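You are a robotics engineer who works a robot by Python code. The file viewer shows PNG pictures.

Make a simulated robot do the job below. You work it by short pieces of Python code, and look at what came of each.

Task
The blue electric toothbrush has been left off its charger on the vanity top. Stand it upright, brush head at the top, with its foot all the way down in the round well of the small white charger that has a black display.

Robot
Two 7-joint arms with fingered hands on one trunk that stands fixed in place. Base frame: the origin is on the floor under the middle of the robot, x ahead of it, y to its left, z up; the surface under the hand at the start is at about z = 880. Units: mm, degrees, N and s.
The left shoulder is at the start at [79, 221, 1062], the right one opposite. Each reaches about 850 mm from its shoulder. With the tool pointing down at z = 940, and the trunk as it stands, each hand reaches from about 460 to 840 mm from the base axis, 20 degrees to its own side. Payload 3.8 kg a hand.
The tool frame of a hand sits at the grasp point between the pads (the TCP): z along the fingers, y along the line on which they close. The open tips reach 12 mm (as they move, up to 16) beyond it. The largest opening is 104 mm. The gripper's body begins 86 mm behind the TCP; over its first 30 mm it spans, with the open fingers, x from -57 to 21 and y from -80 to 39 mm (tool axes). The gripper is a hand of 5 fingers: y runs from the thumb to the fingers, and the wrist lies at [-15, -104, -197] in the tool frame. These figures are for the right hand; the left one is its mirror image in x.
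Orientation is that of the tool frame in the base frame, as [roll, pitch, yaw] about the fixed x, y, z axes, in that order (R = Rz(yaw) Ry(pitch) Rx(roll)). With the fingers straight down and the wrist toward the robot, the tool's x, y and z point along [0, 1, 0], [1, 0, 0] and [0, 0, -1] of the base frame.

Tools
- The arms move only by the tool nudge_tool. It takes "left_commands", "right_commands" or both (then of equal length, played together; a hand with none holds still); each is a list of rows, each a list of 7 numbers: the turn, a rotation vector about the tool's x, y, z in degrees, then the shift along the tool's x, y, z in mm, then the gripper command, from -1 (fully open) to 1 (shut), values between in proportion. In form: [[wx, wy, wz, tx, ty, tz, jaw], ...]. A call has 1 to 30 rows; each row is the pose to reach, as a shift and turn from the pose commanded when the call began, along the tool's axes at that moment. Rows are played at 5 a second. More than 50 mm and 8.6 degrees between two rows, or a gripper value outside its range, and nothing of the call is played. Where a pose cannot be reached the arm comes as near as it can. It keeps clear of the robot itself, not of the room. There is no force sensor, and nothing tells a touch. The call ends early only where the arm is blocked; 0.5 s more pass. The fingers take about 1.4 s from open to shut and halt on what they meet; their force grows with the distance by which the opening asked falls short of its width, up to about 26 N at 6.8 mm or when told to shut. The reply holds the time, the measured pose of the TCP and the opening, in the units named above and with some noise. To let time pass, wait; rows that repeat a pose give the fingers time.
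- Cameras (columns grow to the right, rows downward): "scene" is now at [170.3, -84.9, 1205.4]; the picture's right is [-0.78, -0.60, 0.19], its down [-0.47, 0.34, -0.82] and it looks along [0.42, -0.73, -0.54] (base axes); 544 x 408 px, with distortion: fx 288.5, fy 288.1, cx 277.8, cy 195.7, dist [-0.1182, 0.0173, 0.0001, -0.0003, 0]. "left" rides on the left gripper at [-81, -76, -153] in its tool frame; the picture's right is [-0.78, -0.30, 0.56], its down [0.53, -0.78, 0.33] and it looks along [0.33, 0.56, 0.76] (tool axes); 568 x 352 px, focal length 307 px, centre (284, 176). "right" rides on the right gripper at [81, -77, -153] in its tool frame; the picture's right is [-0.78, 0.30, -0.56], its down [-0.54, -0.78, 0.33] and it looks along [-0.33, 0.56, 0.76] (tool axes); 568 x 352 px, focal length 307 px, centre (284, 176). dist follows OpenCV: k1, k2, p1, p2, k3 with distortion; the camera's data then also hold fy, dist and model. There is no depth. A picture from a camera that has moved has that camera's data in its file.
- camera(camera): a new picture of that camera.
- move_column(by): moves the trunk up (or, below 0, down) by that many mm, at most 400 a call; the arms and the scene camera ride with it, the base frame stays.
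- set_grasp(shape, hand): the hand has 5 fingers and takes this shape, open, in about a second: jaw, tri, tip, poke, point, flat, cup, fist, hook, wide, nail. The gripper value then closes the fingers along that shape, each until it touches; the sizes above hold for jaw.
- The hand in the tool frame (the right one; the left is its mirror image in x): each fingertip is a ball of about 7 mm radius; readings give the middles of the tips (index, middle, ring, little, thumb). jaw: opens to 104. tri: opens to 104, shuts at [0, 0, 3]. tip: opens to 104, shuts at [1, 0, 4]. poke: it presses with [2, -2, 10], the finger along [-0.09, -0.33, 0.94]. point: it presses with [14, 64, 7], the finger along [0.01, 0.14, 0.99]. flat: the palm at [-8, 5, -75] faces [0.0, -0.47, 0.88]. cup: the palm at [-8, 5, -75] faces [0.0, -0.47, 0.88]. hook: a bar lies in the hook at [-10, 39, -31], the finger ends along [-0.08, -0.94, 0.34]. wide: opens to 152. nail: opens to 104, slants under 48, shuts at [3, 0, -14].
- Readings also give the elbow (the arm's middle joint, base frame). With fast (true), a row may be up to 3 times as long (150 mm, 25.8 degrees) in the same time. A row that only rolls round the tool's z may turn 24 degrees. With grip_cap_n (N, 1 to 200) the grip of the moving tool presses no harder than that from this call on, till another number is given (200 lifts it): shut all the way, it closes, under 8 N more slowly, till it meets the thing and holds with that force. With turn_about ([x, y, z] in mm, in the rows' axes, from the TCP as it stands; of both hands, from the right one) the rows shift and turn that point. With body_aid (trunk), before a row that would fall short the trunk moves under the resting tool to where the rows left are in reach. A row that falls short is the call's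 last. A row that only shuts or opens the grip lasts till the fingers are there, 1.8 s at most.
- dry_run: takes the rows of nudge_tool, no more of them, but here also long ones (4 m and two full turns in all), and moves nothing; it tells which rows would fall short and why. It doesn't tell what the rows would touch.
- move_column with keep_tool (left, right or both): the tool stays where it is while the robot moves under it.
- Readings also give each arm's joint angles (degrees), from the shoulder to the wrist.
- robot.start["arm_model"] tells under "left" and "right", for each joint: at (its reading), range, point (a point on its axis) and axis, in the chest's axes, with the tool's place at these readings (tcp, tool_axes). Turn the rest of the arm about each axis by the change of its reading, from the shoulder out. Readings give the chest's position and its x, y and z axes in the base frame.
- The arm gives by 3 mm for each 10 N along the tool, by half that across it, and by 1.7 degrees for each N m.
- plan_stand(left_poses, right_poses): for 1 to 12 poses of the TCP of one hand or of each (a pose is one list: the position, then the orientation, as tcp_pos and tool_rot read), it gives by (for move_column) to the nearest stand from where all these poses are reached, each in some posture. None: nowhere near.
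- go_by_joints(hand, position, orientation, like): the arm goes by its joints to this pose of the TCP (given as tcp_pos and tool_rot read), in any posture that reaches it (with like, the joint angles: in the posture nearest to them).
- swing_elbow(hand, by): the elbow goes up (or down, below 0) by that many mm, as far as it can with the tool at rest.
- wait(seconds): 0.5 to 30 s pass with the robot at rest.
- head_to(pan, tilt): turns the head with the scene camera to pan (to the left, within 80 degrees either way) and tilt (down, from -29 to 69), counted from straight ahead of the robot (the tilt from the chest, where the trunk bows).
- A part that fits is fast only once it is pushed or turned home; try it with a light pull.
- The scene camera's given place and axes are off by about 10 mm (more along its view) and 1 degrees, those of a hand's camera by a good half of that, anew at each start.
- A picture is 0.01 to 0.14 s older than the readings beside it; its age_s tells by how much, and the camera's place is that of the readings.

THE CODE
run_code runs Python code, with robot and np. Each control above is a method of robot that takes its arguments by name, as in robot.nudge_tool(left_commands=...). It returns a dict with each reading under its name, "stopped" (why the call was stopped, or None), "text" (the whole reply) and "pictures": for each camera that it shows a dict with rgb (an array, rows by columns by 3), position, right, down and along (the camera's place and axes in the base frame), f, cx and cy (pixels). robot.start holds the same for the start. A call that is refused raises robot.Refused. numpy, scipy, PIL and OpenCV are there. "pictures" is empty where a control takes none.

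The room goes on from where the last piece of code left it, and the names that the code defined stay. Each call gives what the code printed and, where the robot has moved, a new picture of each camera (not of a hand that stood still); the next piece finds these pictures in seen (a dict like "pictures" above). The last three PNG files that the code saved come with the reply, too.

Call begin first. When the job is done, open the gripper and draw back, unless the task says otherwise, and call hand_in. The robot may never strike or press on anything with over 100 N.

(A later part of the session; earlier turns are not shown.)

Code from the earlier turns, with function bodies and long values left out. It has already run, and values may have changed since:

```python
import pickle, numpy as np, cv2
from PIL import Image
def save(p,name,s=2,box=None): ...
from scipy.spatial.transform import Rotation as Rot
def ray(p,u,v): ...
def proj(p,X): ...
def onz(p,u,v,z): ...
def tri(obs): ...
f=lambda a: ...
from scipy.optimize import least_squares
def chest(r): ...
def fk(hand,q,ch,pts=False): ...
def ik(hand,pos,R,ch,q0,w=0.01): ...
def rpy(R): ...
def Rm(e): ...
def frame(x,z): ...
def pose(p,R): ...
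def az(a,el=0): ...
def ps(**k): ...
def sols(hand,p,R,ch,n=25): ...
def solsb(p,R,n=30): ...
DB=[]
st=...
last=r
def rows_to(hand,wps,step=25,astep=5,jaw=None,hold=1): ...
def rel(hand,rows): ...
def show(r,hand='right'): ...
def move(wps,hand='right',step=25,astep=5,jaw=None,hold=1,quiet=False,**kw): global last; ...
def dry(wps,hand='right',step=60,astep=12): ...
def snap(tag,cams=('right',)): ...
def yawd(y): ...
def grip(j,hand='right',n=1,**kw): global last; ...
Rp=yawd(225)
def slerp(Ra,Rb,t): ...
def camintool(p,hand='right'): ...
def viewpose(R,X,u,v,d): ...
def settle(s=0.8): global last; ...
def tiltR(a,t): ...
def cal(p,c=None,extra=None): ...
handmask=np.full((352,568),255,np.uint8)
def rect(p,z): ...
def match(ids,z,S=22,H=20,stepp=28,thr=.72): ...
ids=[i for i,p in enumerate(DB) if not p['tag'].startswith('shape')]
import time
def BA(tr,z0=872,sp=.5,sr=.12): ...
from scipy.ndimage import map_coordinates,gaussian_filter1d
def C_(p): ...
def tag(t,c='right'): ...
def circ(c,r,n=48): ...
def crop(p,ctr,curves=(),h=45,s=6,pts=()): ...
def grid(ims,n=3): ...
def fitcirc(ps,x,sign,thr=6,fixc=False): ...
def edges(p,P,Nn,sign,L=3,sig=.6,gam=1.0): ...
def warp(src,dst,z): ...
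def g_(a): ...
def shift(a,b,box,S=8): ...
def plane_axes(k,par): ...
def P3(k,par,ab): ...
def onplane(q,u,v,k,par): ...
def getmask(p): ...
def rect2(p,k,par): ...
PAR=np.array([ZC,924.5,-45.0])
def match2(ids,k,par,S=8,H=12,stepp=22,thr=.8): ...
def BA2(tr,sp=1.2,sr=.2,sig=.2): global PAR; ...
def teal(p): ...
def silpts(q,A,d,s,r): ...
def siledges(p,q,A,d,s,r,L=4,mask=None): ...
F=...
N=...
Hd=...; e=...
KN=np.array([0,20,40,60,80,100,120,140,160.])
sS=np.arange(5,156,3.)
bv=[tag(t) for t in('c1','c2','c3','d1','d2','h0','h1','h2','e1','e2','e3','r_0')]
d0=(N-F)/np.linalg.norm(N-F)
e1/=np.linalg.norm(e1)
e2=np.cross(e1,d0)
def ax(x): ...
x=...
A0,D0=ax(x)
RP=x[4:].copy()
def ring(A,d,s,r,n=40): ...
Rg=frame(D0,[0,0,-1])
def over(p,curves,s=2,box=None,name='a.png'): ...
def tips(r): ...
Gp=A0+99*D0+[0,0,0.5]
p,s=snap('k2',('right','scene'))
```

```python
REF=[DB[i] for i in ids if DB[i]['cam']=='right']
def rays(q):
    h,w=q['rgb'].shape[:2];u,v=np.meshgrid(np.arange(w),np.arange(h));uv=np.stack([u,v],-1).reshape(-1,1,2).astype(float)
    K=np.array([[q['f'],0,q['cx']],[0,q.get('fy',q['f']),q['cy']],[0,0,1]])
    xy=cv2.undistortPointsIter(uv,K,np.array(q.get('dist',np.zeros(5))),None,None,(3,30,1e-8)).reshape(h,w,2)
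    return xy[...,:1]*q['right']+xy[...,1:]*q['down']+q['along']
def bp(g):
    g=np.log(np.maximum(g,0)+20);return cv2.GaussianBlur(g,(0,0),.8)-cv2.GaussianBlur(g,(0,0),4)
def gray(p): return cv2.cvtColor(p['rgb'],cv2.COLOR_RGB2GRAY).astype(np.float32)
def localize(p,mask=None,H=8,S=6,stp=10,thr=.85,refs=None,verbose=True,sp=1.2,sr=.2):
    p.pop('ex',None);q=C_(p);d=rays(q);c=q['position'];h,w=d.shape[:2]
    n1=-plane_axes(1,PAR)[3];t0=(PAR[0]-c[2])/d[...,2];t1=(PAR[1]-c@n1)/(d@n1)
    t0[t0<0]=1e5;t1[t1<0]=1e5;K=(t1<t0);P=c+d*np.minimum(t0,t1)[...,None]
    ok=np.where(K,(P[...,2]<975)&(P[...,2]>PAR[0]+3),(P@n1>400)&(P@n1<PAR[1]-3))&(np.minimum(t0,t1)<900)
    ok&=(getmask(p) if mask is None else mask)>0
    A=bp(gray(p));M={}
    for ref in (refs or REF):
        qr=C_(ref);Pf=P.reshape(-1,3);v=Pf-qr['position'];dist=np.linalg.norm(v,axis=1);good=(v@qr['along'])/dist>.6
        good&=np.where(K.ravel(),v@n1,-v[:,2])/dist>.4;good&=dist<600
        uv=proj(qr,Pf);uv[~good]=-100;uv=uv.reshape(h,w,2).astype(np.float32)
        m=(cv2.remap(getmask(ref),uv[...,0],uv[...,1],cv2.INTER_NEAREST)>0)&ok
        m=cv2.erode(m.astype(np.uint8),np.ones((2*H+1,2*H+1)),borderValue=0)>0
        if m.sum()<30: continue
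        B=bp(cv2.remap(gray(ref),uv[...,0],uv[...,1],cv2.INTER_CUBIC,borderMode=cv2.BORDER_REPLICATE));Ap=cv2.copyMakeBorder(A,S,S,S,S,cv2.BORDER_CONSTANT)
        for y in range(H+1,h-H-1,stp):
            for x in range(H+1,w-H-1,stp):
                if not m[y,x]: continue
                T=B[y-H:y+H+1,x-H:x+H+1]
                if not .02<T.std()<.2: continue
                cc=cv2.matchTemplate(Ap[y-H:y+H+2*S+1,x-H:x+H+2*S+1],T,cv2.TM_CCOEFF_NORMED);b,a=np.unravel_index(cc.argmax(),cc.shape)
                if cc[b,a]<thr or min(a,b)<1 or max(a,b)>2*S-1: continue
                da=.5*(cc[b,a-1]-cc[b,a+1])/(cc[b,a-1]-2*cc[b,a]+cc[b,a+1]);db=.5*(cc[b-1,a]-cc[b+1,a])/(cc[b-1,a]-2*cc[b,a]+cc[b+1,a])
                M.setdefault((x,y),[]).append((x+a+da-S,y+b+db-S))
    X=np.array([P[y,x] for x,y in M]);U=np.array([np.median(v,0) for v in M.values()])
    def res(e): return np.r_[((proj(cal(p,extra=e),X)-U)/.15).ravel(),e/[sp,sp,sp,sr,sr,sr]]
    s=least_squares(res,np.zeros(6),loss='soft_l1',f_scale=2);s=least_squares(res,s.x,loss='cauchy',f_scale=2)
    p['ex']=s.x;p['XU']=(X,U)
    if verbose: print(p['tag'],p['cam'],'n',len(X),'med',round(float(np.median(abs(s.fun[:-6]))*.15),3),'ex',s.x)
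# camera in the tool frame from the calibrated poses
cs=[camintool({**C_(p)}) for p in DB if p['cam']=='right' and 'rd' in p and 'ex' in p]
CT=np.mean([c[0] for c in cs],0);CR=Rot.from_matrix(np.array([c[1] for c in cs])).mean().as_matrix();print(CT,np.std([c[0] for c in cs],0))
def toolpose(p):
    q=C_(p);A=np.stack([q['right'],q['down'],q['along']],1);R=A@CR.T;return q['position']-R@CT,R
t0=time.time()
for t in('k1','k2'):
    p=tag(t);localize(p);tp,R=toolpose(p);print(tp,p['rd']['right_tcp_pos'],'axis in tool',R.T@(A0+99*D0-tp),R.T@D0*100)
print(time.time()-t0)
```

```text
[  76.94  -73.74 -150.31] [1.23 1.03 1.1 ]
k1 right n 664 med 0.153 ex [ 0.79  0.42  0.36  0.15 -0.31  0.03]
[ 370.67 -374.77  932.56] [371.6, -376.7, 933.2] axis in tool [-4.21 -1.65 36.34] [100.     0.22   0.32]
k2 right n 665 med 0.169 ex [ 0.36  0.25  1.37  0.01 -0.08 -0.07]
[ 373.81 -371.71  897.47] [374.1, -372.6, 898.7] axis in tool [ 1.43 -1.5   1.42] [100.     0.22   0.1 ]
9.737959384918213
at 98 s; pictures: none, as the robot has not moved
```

```python
move([(st['right'][0]+Rg@[0,-1.3,1.6],Rg)],hold=2)
for j in(.1,.3,.42):
    r=grip(j,n=2);print(j,r['right_grip_width'],r['right_fingertips'])
r=grip(1,n=3,grip_cap_n=10);print(r['right_grip_width'],r['right_fingertips'])
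r=grip(1,n=3,grip_cap_n=22);print(r['right_grip_width'],r['right_fingertips'])
settle();show(last);p,s=snap('k3',('right','scene'))
over(p,[*silpts(C_(p),A0,D0,sS,np.interp(sS,KN,RP))[0],tips(last)],name='a.png')
```

```text
t 99.0 stop None p [ 375.8 -373.7  896.5] dp [1.09 1.07 1.5 ] dR [ 0.05 -0.04  0.11] w 59.8 q [74.1, 71.8, -81.6, 87.0, 115.3, -98.7, -119.9] el [145.4, -489.5, 1164.6]
0.1 46.4 [[8.1, 29.8, 4.6], [-9.3, 31.2, 3.8], [-24.9, -6.8, -54.9], [-35.7, -8.4, -61.3], [-0.3, -30.5, 2.7]]
0.3 36.2 [[8.0, 25.3, 3.9], [-8.8, 25.4, 3.9], [-24.9, -6.8, -54.9], [-35.7, -8.4, -61.3], [-0.1, -25.8, 3.5]]
0.42 30.7 [[7.2, 22.1, 4.3], [-8.2, 21.8, 4.5], [-24.9, -6.8, -54.9], [-35.7, -8.4, -61.3], [0.2, -24.8, 2.9]]
18.4 [[9.0, 13.4, 3.9], [-9.1, 15.7, 3.6], [-25.1, -4.0, -65.9], [-36.9, -5.4, -70.5], [0.6, -18.2, 2.5]]
16.5 [[9.0, 13.4, 3.9], [-9.1, 15.7, 3.6], [-25.3, -4.3, -65.0], [-37.5, -6.1, -70.6], [-0.2, -17.3, 2.2]]
t 106.7 stop None p [ 374.8 -373.8  896.5] dp [0.09 0.97 1.5 ] dR [ 0.05 -0.04  0.11] w 16.4 q [74.1, 71.7, -81.5, 87.1, 115.3, -98.7, -119.8] el [145.4, -489.5, 1164.6]
at 107 s; pictures: scene, right, a.png
```

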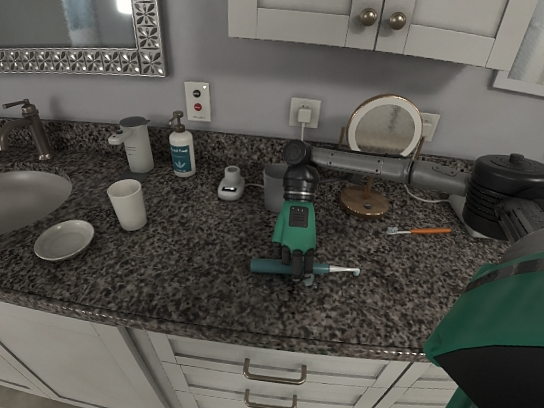

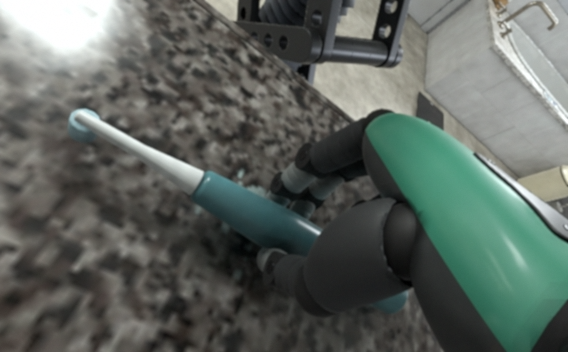

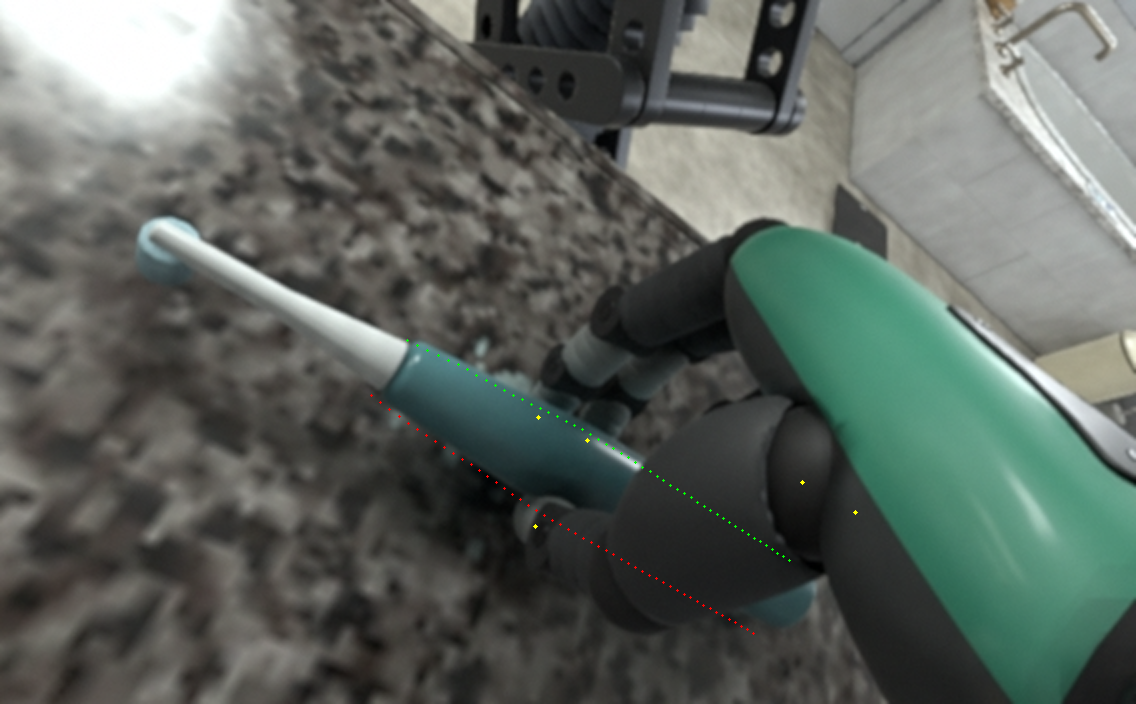

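```python
move([(st['right'][0]+[0,0,15],Rg)],step=4);settle(1.5);print(last['right_grip_width'],last['right_fingertips']);p,s=snap('k4',('right','scene'))
a=tag('k3')['rgb'];b=p['rgb']
Image.fromarray(np.vstack([cv2.resize(x[90:340,50:450],None,fx=2.5,fy=2.5,interpolation=cv2.INTER_CUBIC) for x in(a,b)])).save('a.png')
over(s,[*silpts(C_(s),A0+[0,0,15],D0,sS,np.interp(sS,KN,RP))[0],tips(last)],s=5,box=(220,190,380,310),name='b.png')
```

```text
t 107.9 stop None p [ 375.9 -373.2  912.2] dp [1.19 1.57 2.2 ] dR [-0.03  0.03  0.11] w 16.2 q [76.3, 72.3, -82.5, 87.7, 116.1, -99.9, -119.0] el [146.3, -489.5, 1172.1]
15.9 [[6.9, 14.1, 3.8], [-8.4, 15.1, 3.6], [-24.8, -4.2, -66.2], [-37.5, -6.1, -70.6], [2.7, -16.9, 3.7]]
at 109 s; pictures: scene, right, a.png, b.png
```

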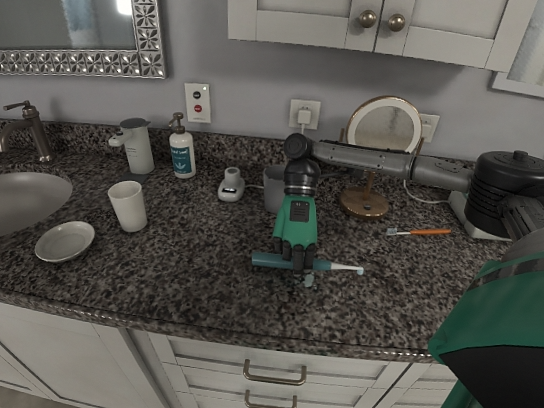

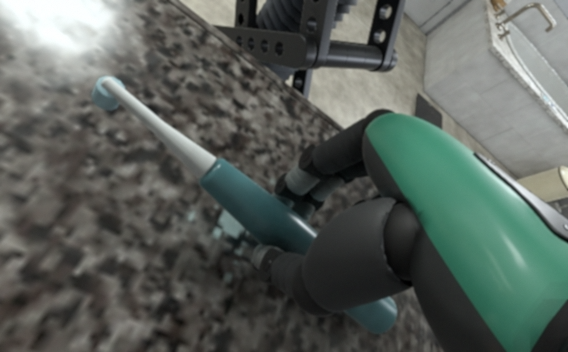

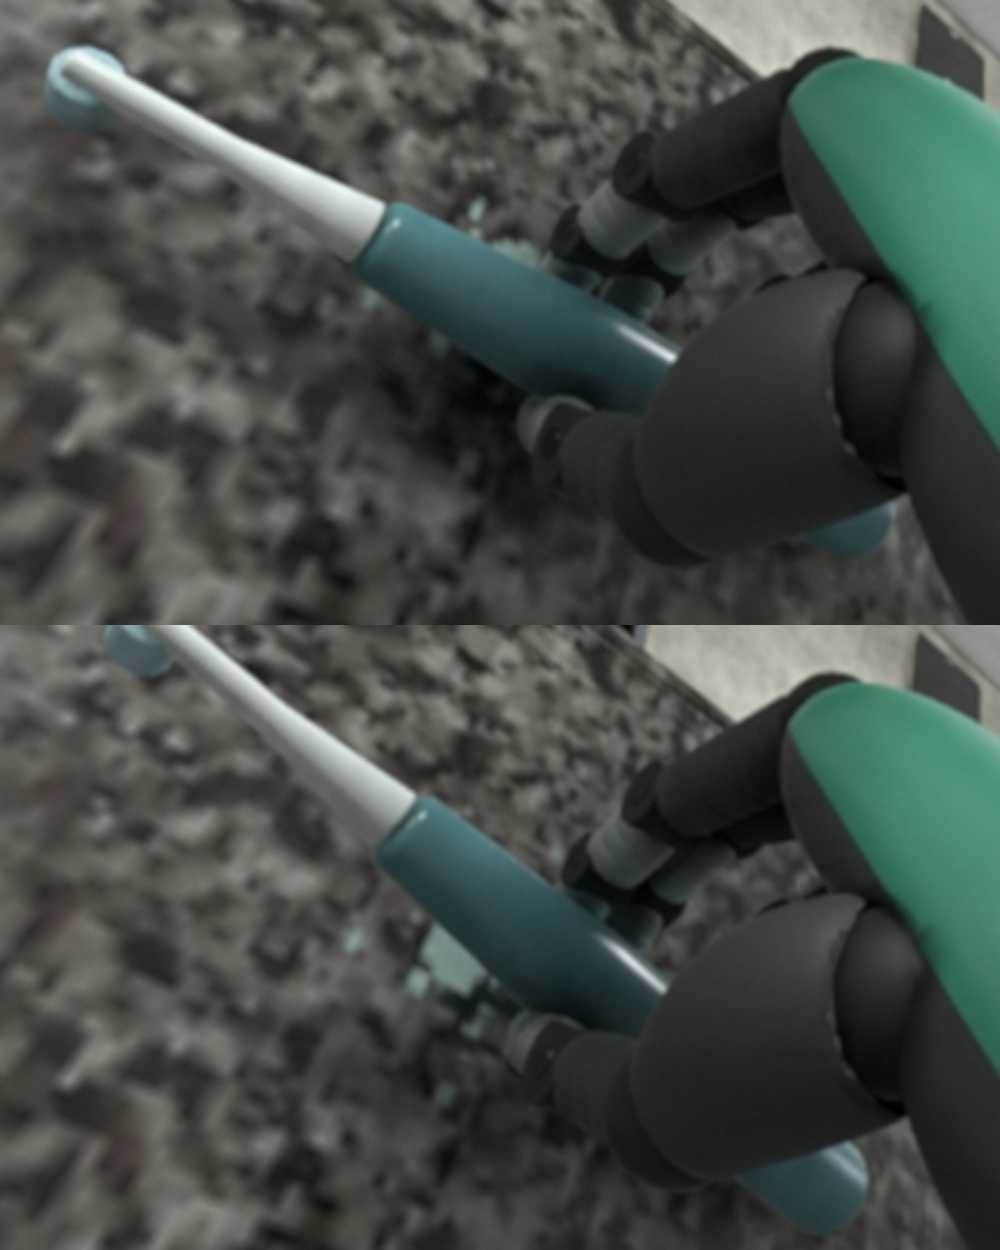

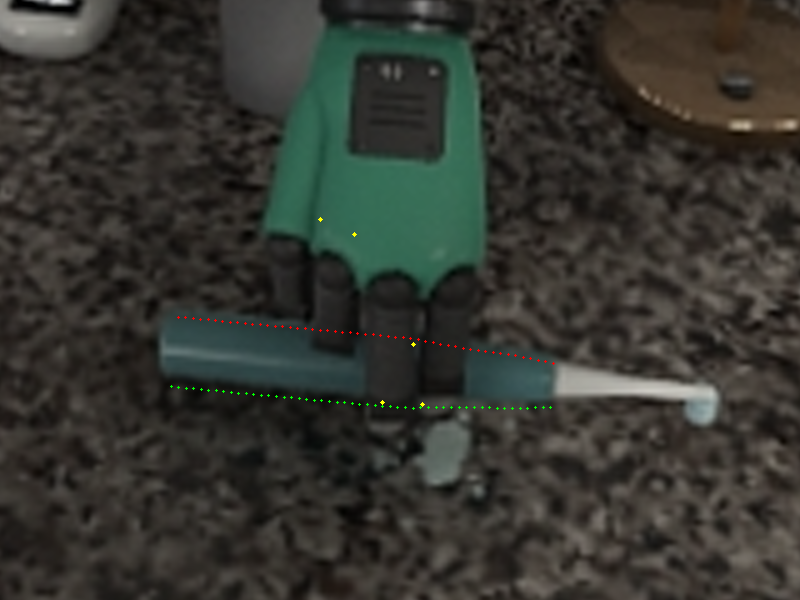

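```python
def lines_pose(obsF,obsN,obsH):
    return [tri(o) for o in(obsF,obsN,obsH)]
for t in('k2','k3','k4'):
    p,s=tag(t),tag(t,'scene')
    if 'ex' not in p: localize(p,stp=14)
    localize(s,stp=10,H=7,S=4,thr=.8)
Image.fromarray(np.vstack([cv2.resize(tag(t,'scene')['rgb'][240:295,235:375],None,fx=8,fy=8,interpolation=cv2.INTER_CUBIC) for t in('k2','k3','k4')])).save('a.png')
save(tag('k4'),'b.png',3)
```

```text
k2 scene n 311 med 0.032 ex [ 0.18  0.14  0.19 -0.01  0.01 -0.01]
k3 right n 327 med 0.185 ex [-0.05  1.42  0.53  0.06 -0.11  0.01]
k3 scene n 313 med 0.032 ex [ 0.14  0.11  0.2  -0.01  0.01 -0.01]
k4 right n 301 med 0.187 ex [ 0.53  0.32  0.6  -0.02 -0.14  0.1 ]
k4 scene n 303 med 0.032 ex [ 0.06  0.04  0.2  -0.01  0.02 -0.01]
at 109 s; pictures: a.png, b.png
```

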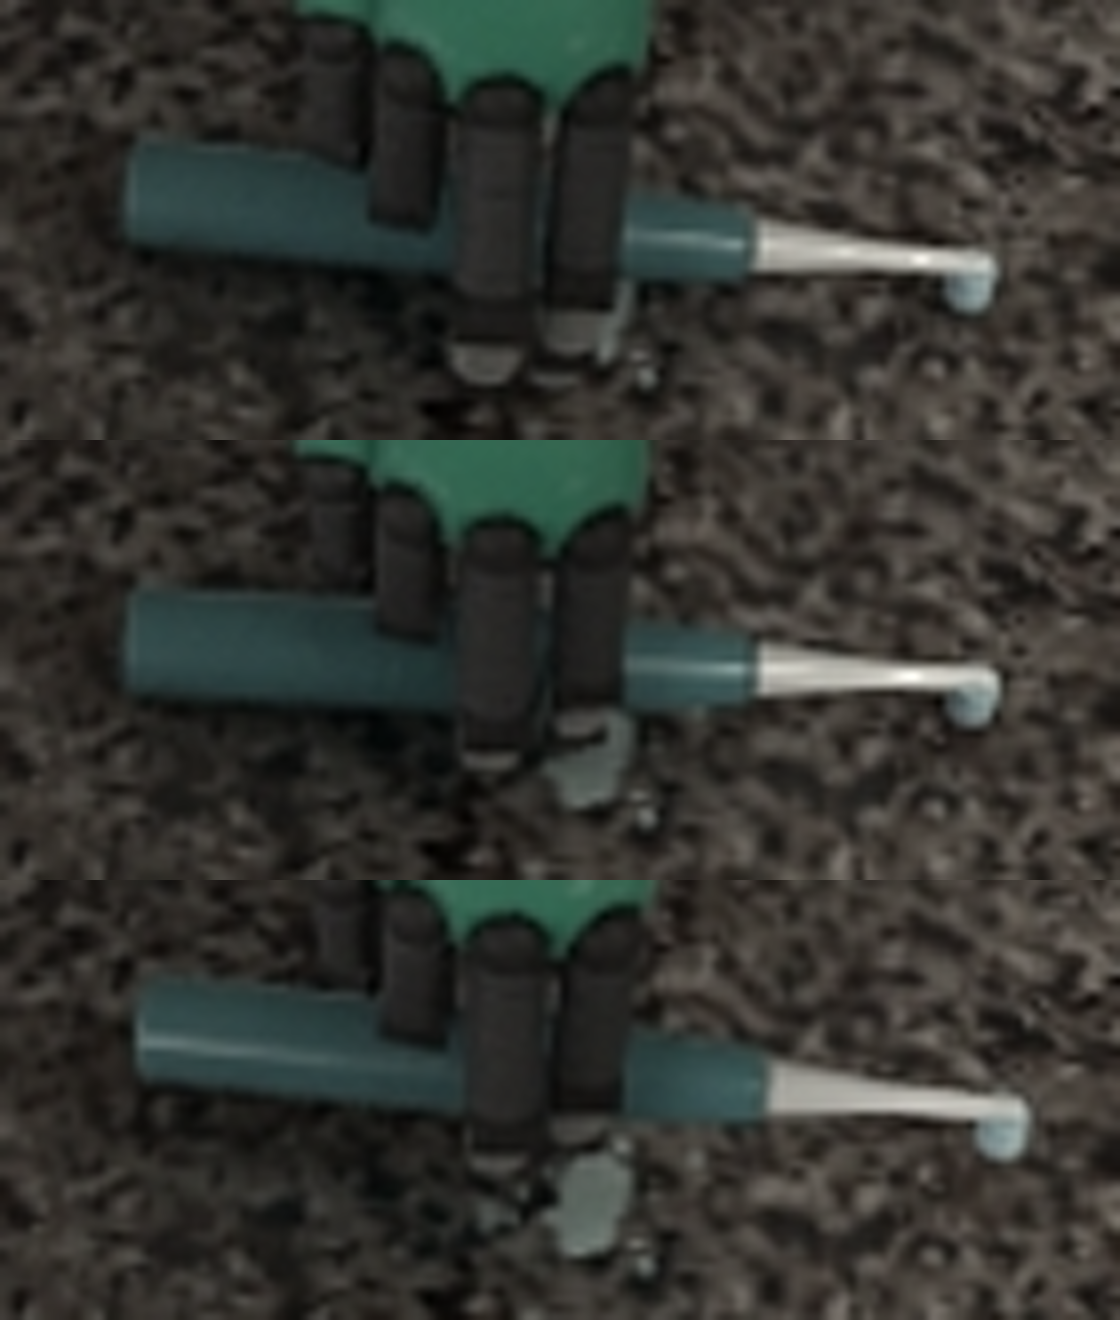

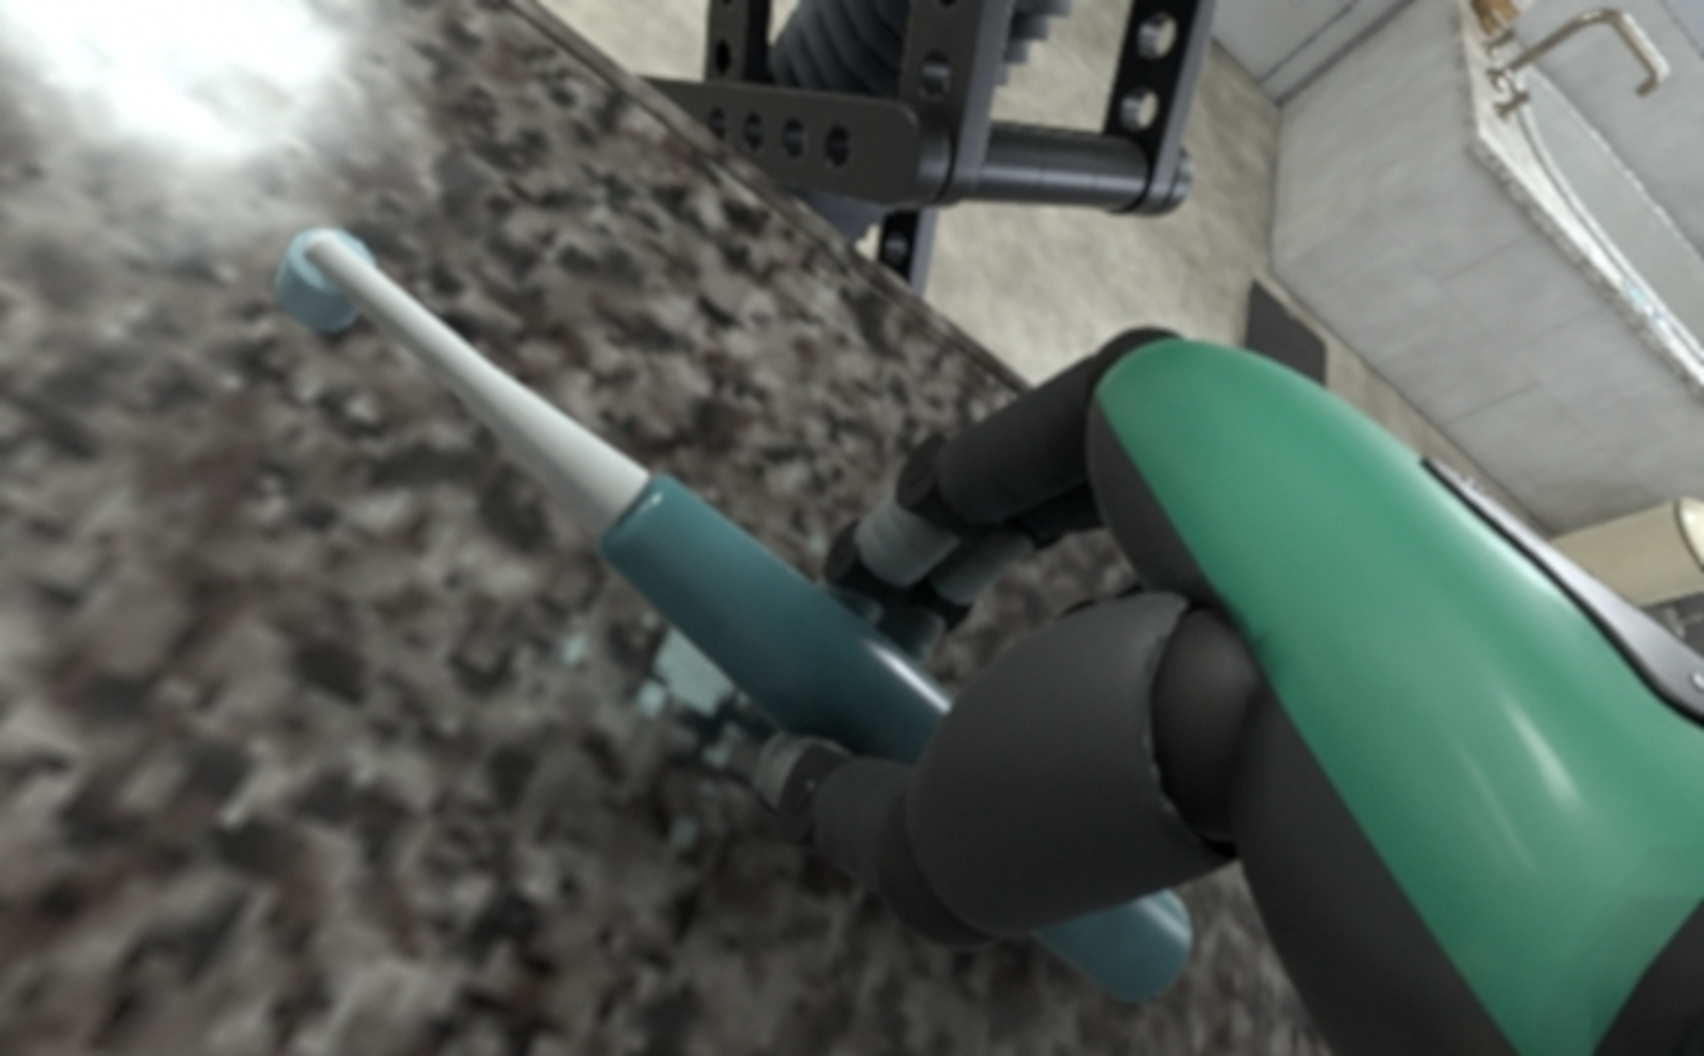

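```python
hm2=np.full((352,568),255,np.uint8)
cv2.fillPoly(hm2,[np.array([(272,186),(290,155),(310,132),(370,108),(430,112),(568,220),(568,352),(436,352),(409,288),(385,299),(335,319),(300,318),(256,285),(248,250),(270,240),(298,246),(306,228),(316,226),(310,215),(284,195)])],0)
def fitbrush(ps,A,d,pts=(),Ls=(5,3,2),masks=None,verbose=True):
    for L in Ls:
        e1=np.cross(d,[.3,.5,.8]);e1/=np.linalg.norm(e1);e2=np.cross(d,e1)
        def ax(x):
            dd=d+(x[2]*e1+x[3]*e2)/100;return A+x[0]*e1+x[1]*e2+x[4]*d,dd/np.linalg.norm(dd)
        r=np.interp(sS,KN,RP)
        D=[(C_(p),siledges(p,C_(p),A,d,sS,r,L=L,mask=hm2 if p['cam']=='right' else p.get('bmask'))) for p in ps]
        def res(y):
            A_,d_=ax(y);o=[]
            for q,ee in D:
                for P,(e,n,ok) in zip(silpts(q,A_,d_,sS,r)[0],ee): o.append(((proj(q,P)-e)*n).sum(1)[ok])
            for p,s_,u,v in pts: o.append(proj(C_(p),A_+s_*d_)[0]-[u,v])
            return np.concatenate(o+[y*.02])
        s=least_squares(res,np.zeros(5),loss='cauchy',f_scale=.4);A,d=ax(s.x)
    if verbose: print('fit',A,d*100,'n',[sum(int(e[2].sum()) for e in ee) for q,ee in D],'med',np.median(abs(s.fun)).round(2))
    return A,d
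sc=lambda x,y,k:(235+(x+.5)/8-.5,240+(y-440*k+.5)/8-.5)
obs={'k2':[(sc(752,248,0),(396/2,373/2)),(sc(990,262,0),(163/2,234/2))],
'k3':[(sc(755,670,1),(397/2,368/2)),(sc(992,678,1),(153/2,228/2))],
'k4':[(sc(768,1085,2),(628/3,511/3)),(sc(1020,1108,2),(311/3,243/3))]}
BR={}
for t,o in obs.items():
    p,s=tag(t),tag(t,'scene')
    (Nn,e1_),(Hh,e2_)=[tri([(C_(s),*a),(C_(p),*b)]) for a,b in o];d=(Hh-Nn)/np.linalg.norm(Hh-Nn)
    print(t,Nn,e1_,Hh,e2_,np.linalg.norm(Hh-Nn))
    A,d=fitbrush([p,s],Nn-153*d,d,[(s,153,*o[0][0]),(p,153,*o[0][1]),(s,215,*o[1][0]),(p,215,*o[1][1])]);BR[t]=(A,d)
    tp,R=toolpose(p);a=R.T@(A-tp);dd=R.T@d;print(' in tool: foot',a,'dir',dd*100,'at x=0',a-dd*a[0]/dd[0])
```

```text
k2 [ 335.   -411.88  898.12] [1.2, 1.2] [ 292.59 -455.26  900.82] [0.1, 0.1] 60.72408992224832
fit [ 444.66 -303.59  894.04] [-70.9  -70.47   2.76] n [28, 66] med 0.29
 in tool: foot [-98.32  -2.13   0.13] dir [100.     0.51   0.59] at x=0 [ 0.   -1.63  0.71]
k3 [ 336.55 -413.99  901.94] [0.9, 0.9] [ 295.49 -458.15  905.22] [0.0, 0.0] 60.38707782082176
fit [ 442.18 -301.62  893.84] [-68.41 -72.77   5.01] n [28, 65] med 0.3
 in tool: foot [-97.54   2.44  -1.44] dir [99.94 -2.96 -1.53] at x=0 [ 0.   -0.45 -2.93]
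k4 [ 331.73 -408.77  922.73] [0.9, 0.9] [ 284.79 -446.45  930.57] [0.1, 0.1] 60.69721989718187
fit [ 450.35 -312.34  902.29] [-77.06 -62.4   13.  ] n [27, 67] med 0.21
 in tool: foot [-96.53 -10.88   5.62] dir [98.99 10.58 -9.41] at x=0 [ 0.   -0.57 -3.56]
at 109 s; pictures: none, as the robot has not moved
```

```python
def headpix(p,ref,c,H=14,S=30):
    u,v=c;a=p['rgb'].astype(np.float32);T=ref['rgb'][v-H:v+H+1,u-H:u+H+1].astype(np.float32)
    ap=cv2.copyMakeBorder(a,60,60,60,60,cv2.BORDER_REPLICATE)
    cc=cv2.matchTemplate(ap[v+60-H-S:v+60+H+S+1,u+60-H-S:u+60+H+S+1],T,cv2.TM_CCOEFF_NORMED);b,a=np.unravel_index(cc.argmax(),cc.shape)
    da=.5*(cc[b,a-1]-cc[b,a+1])/(cc[b,a-1]-2*cc[b,a]+cc[b,a+1]);db=.5*(cc[b-1,a]-cc[b+1,a])/(cc[b-1,a]-2*cc[b,a]+cc[b+1,a])
    return np.array([a+da-S,b+db-S,cc.max()])
for k in range(3):
    settle(3);p=snap('k5');print(last['right_grip_width'],last['right_fingertips'],headpix(p,tag('k4'),(108,90)),headpix(p,tag('k4'),(210,170)))
```

```text
15.5 [[10.2, 11.2, 4.5], [-8.4, 13.7, 2.8], [-24.8, -4.2, -66.2], [-37.5, -6.1, -70.6], [0.4, -16.6, 2.1]] [-7.48  2.32  0.94] [7.83 7.67 0.97]
15.5 [[8.3, 11.2, 4.6], [-9.8, 12.5, 2.8], [-24.8, -4.2, -66.2], [-37.5, -6.1, -70.6], [0.9, -15.5, 0.9]] [  8.82 -11.02   0.96] [14.76  1.68  0.98]
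14.6 [[8.2, 10.2, 2.9], [-9.4, 13.3, 2.9], [-24.8, -4.2, -66.2], [-37.5, -6.1, -70.6], [-0.3, -13.7, 1.3]] [ 15.28 -17.15   0.96] [21.28  0.01  0.97]
at 118 s; pictures: scene
```

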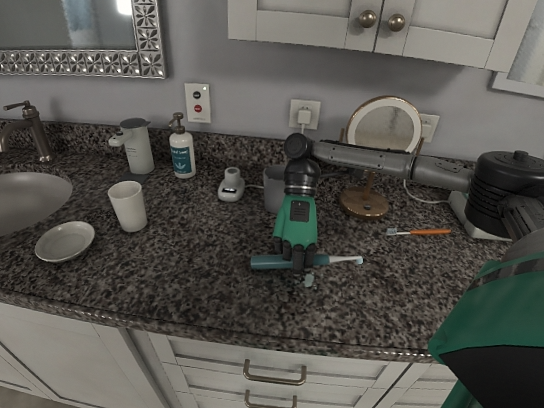

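```python
save(p,'a.png',2)
move([(st['right'][0]-[0,0,16],Rg)],step=4,hold=1,grip_cap_n=6)
p,s=snap('k6',('right','scene'));save(p,'b.png',2);print(last['right_grip_width'],last['right_fingertips'])
for j in(.66,.6,.54,.48,.42):
    r=grip(j,n=2);print(j,r['right_grip_width'],r['right_fingertips'])
settle();p,s=snap('k7',('right','scene'));save(p,'c.png',2)
```

```text
t 119.7 stop None p [ 375.5 -373.3  897.2] dp [0.79 1.47 3.2 ] dR [ 0.05 -0.04  0.11] w 12.4 q [74.6, 71.6, -82.9, 86.7, 115.4, -98.2, -120.3] el [148.7, -488.5, 1166.2]
12.4 [[8.7, 8.8, 2.7], [-7.9, 12.3, 3.1], [-24.8, -4.2, -66.2], [-37.5, -6.1, -70.6], [-1.5, -14.4, 1.8]]
0.66 16.7 [[8.0, 12.6, 3.5], [-7.9, 15.1, 3.3], [-24.8, -4.2, -66.2], [-37.5, -6.1, -70.6], [-1.4, -16.6, 2.3]]
0.6 23.8 [[9.3, 13.3, 3.9], [-8.1, 17.6, 4.1], [-24.8, -4.2, -66.2], [-37.5, -6.1, -70.6], [-2.3, -18.3, 1.6]]
0.54 25.0 [[9.8, 14.5, 4.5], [-8.1, 17.6, 4.1], [-25.5, -4.7, -64.7], [-37.4, -5.0, -70.6], [-2.2, -20.0, 2.2]]
0.48 27.1 [[9.3, 16.3, 3.6], [-9.4, 19.2, 3.3], [-25.5, -4.7, -64.7], [-36.9, -6.3, -69.6], [-2.3, -21.3, 1.7]]
0.42 29.2 [[9.5, 17.0, 3.7], [-7.9, 19.3, 3.4], [-25.5, -4.7, -64.7], [-36.9, -6.3, -69.6], [-3.0, -23.5, 1.7]]
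at 125 s; pictures: scene, right, a.png, b.png, c.png
```

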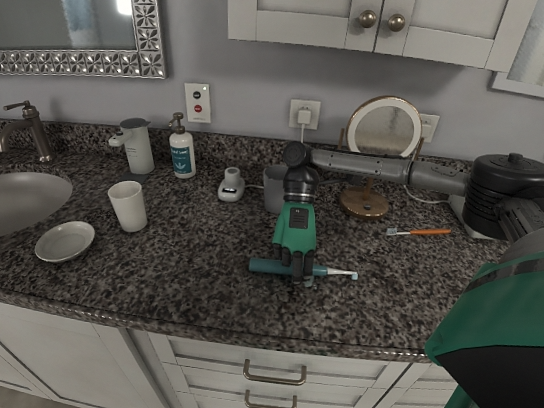

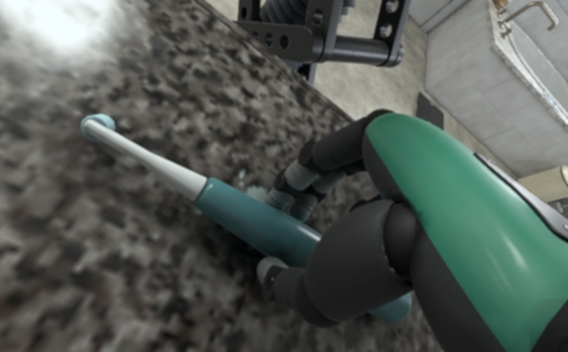

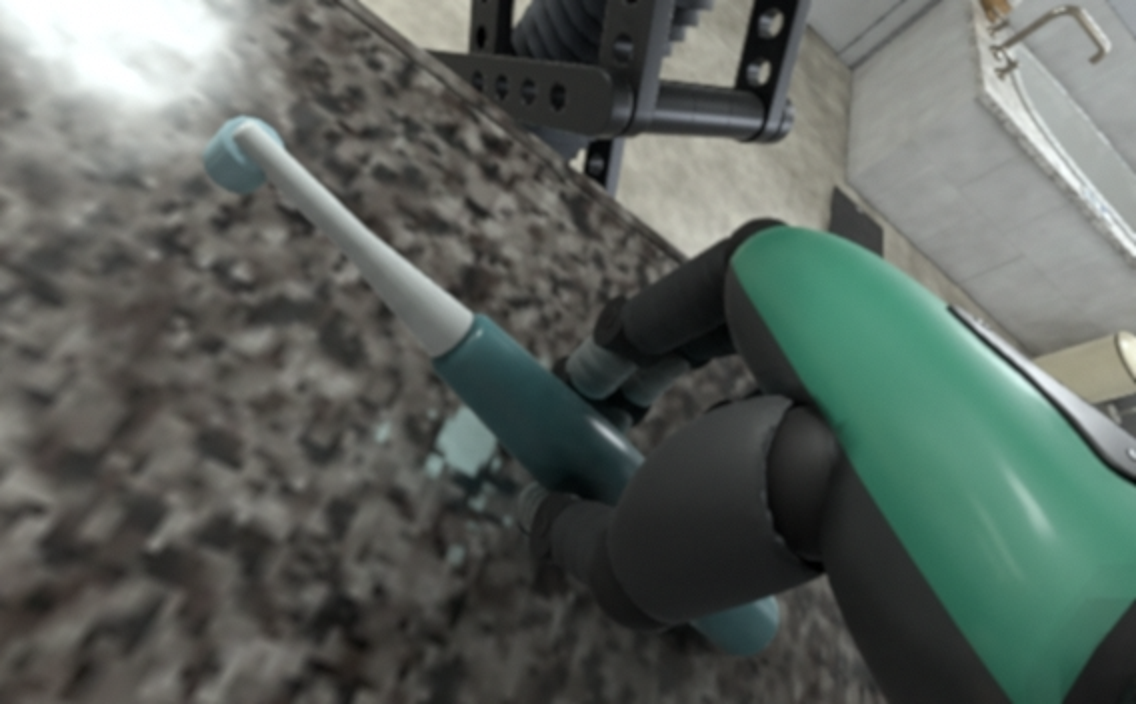

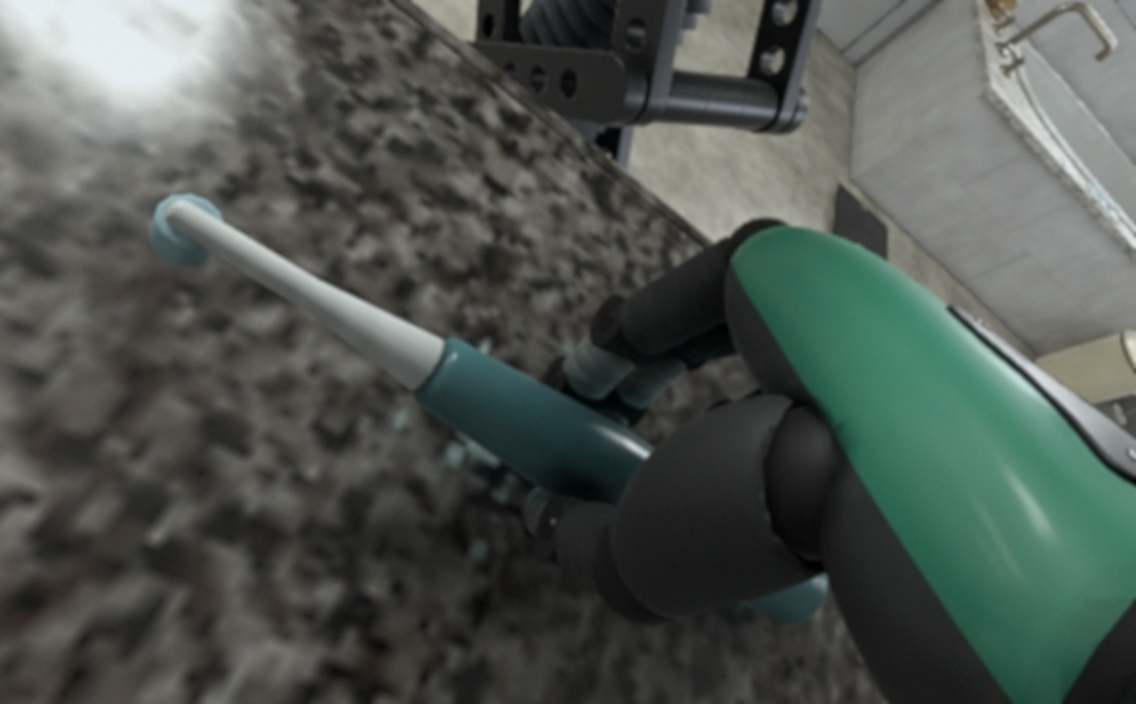

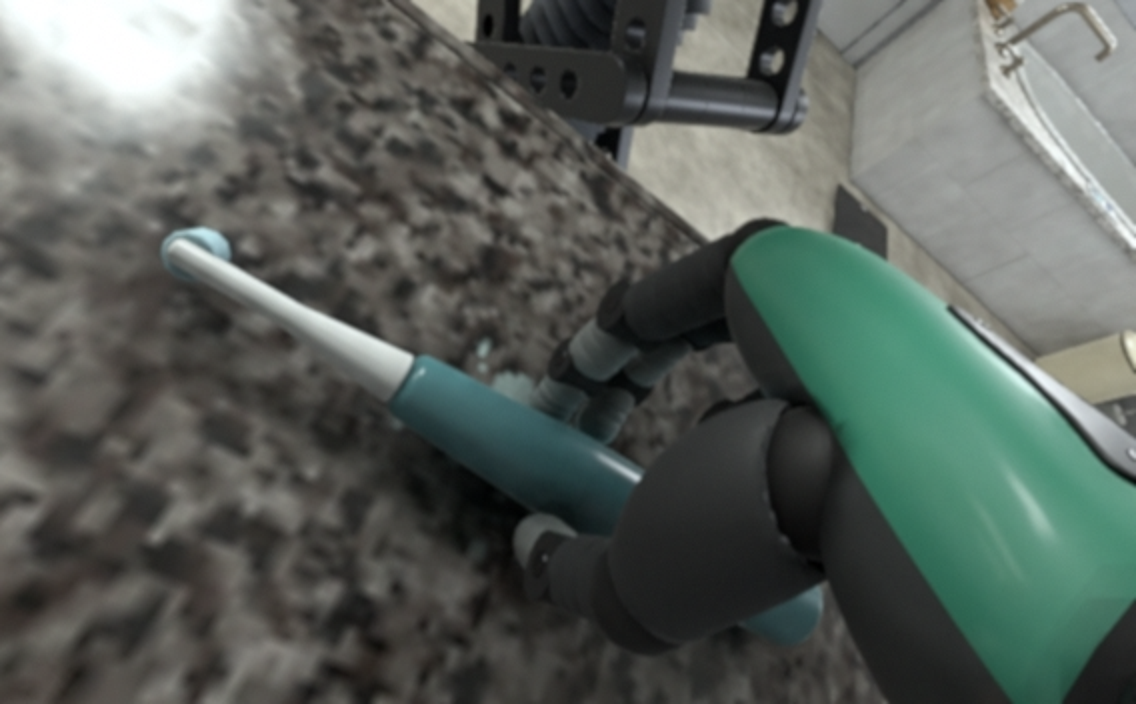

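```python
for j in(.3,.1,-.2):
    r=grip(j,n=2)
settle(1.5);p=snap('k8');save(p,'a.png',2)
move([(st['right'][0]+[0,0,45],Rg)],step=12)
r=robot.set_grasp(shape='jaw',hand='right');r=grip(-.2,n=2,grip_cap_n=200)
settle(1.5);p,s=snap('k9',('right','scene'));save(p,'b.png',2)
Image.fromarray(cv2.resize(s['rgb'][240:295,235:375],None,fx=8,fy=8,interpolation=cv2.INTER_CUBIC)).save('c.png')
```

```text
t 130.8 stop None p [ 375.5 -374.9  940.6] dp [ 0.79 -0.13  1.6 ] dR [ 0.05 -0.04  0.11] w 60.4 q [77.6, 73.4, -79.7, 89.0, 117.0, -103.3, -117.0] el [145.0, -492.1, 1176.0]
at 135 s; pictures: scene, right, a.png, b.png, c.png
```

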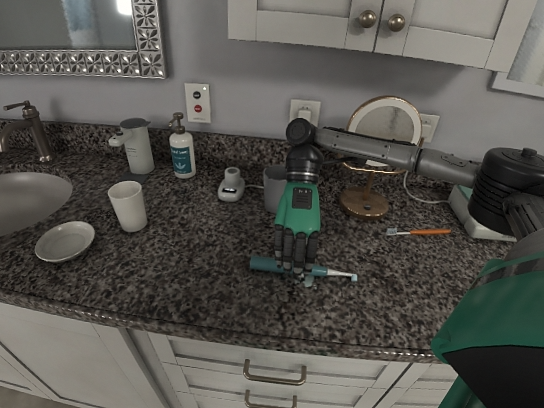

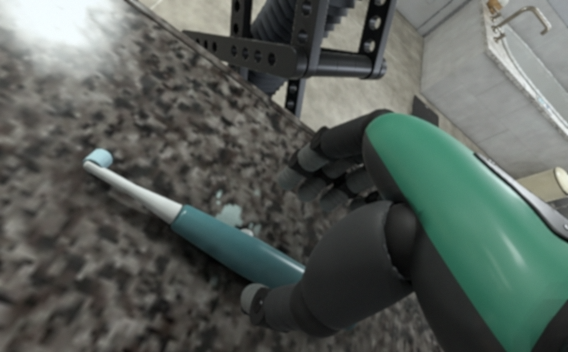

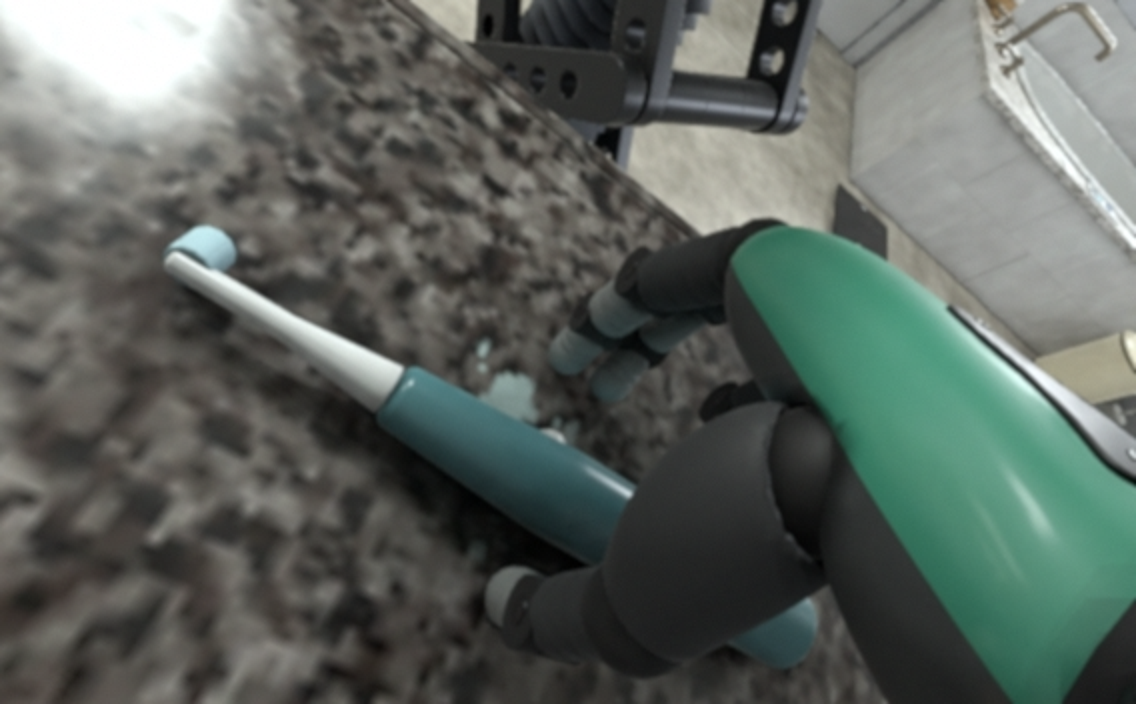

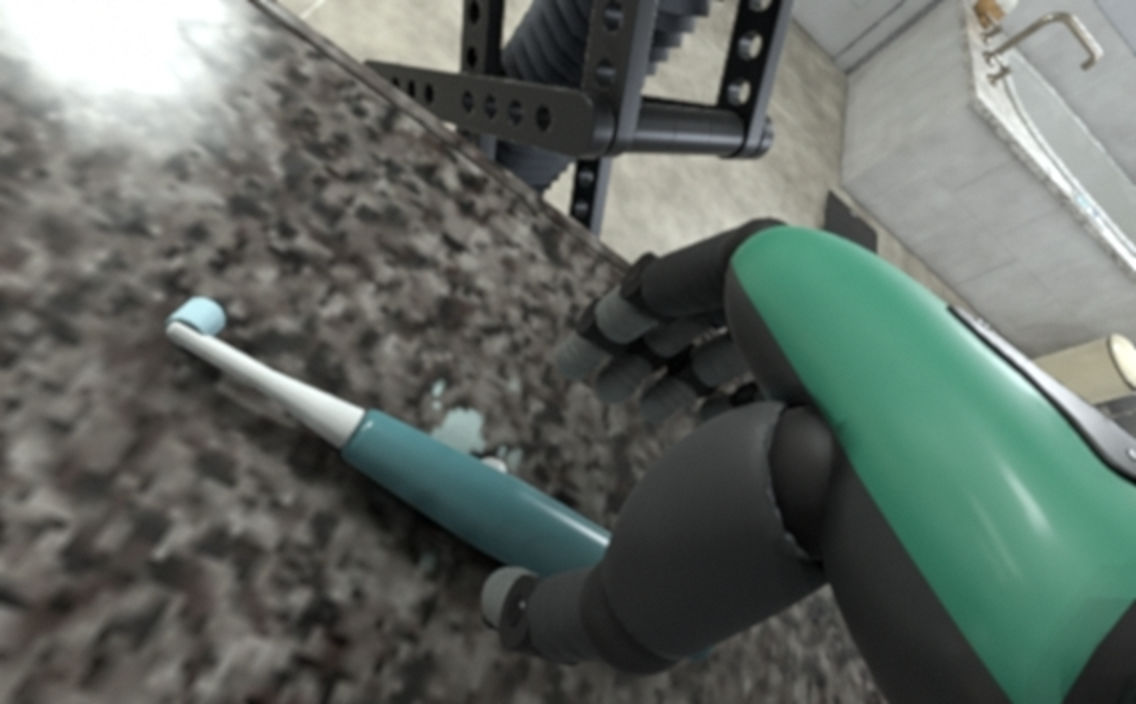

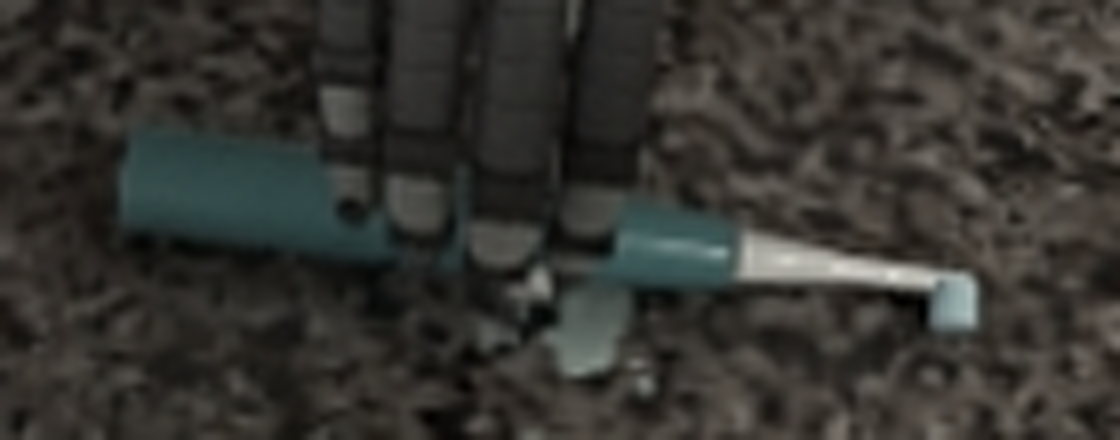

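```python
move([([380,-370,1000],Rp),([385,-360,1010],yawd(170)),([400,-375,990],yawd(90))],astep=5);settle();p,s=snap('m1',('right','scene'));save(p,'a.png',2)
move([([390,-395,965],yawd(60))],astep=5);settle();p,s=snap('m2',('right','scene'));save(p,'b.png',2)
Image.fromarray(cv2.resize(s['rgb'][240:295,235:375],None,fx=8,fy=8,interpolation=cv2.INTER_CUBIC)).save('c.png')
```

```text
t 142.0 stop None p [ 400.3 -375.8  991.7] dp [ 0.3 -0.8  1.7] dR [ 0.1 -0.2 -0.1] w 63.0 q [73.1, 105.9, -72.3, 131.8, 71.6, -51.1, 35.2] el [-8.6, -510.2, 1224.8]
t 144.5 stop None p [ 390.9 -395.3  966.4] dp [ 0.9 -0.3  1.4] dR [ 0.12 -0.19 -0.2 ] w 63.0 q [70.1, 102.5, -73.8, 135.5, 51.6, -66.6, 74.8] el [8.5, -511.0, 1218.0]
at 145 s; pictures: scene, right, a.png, b.png, c.png
```

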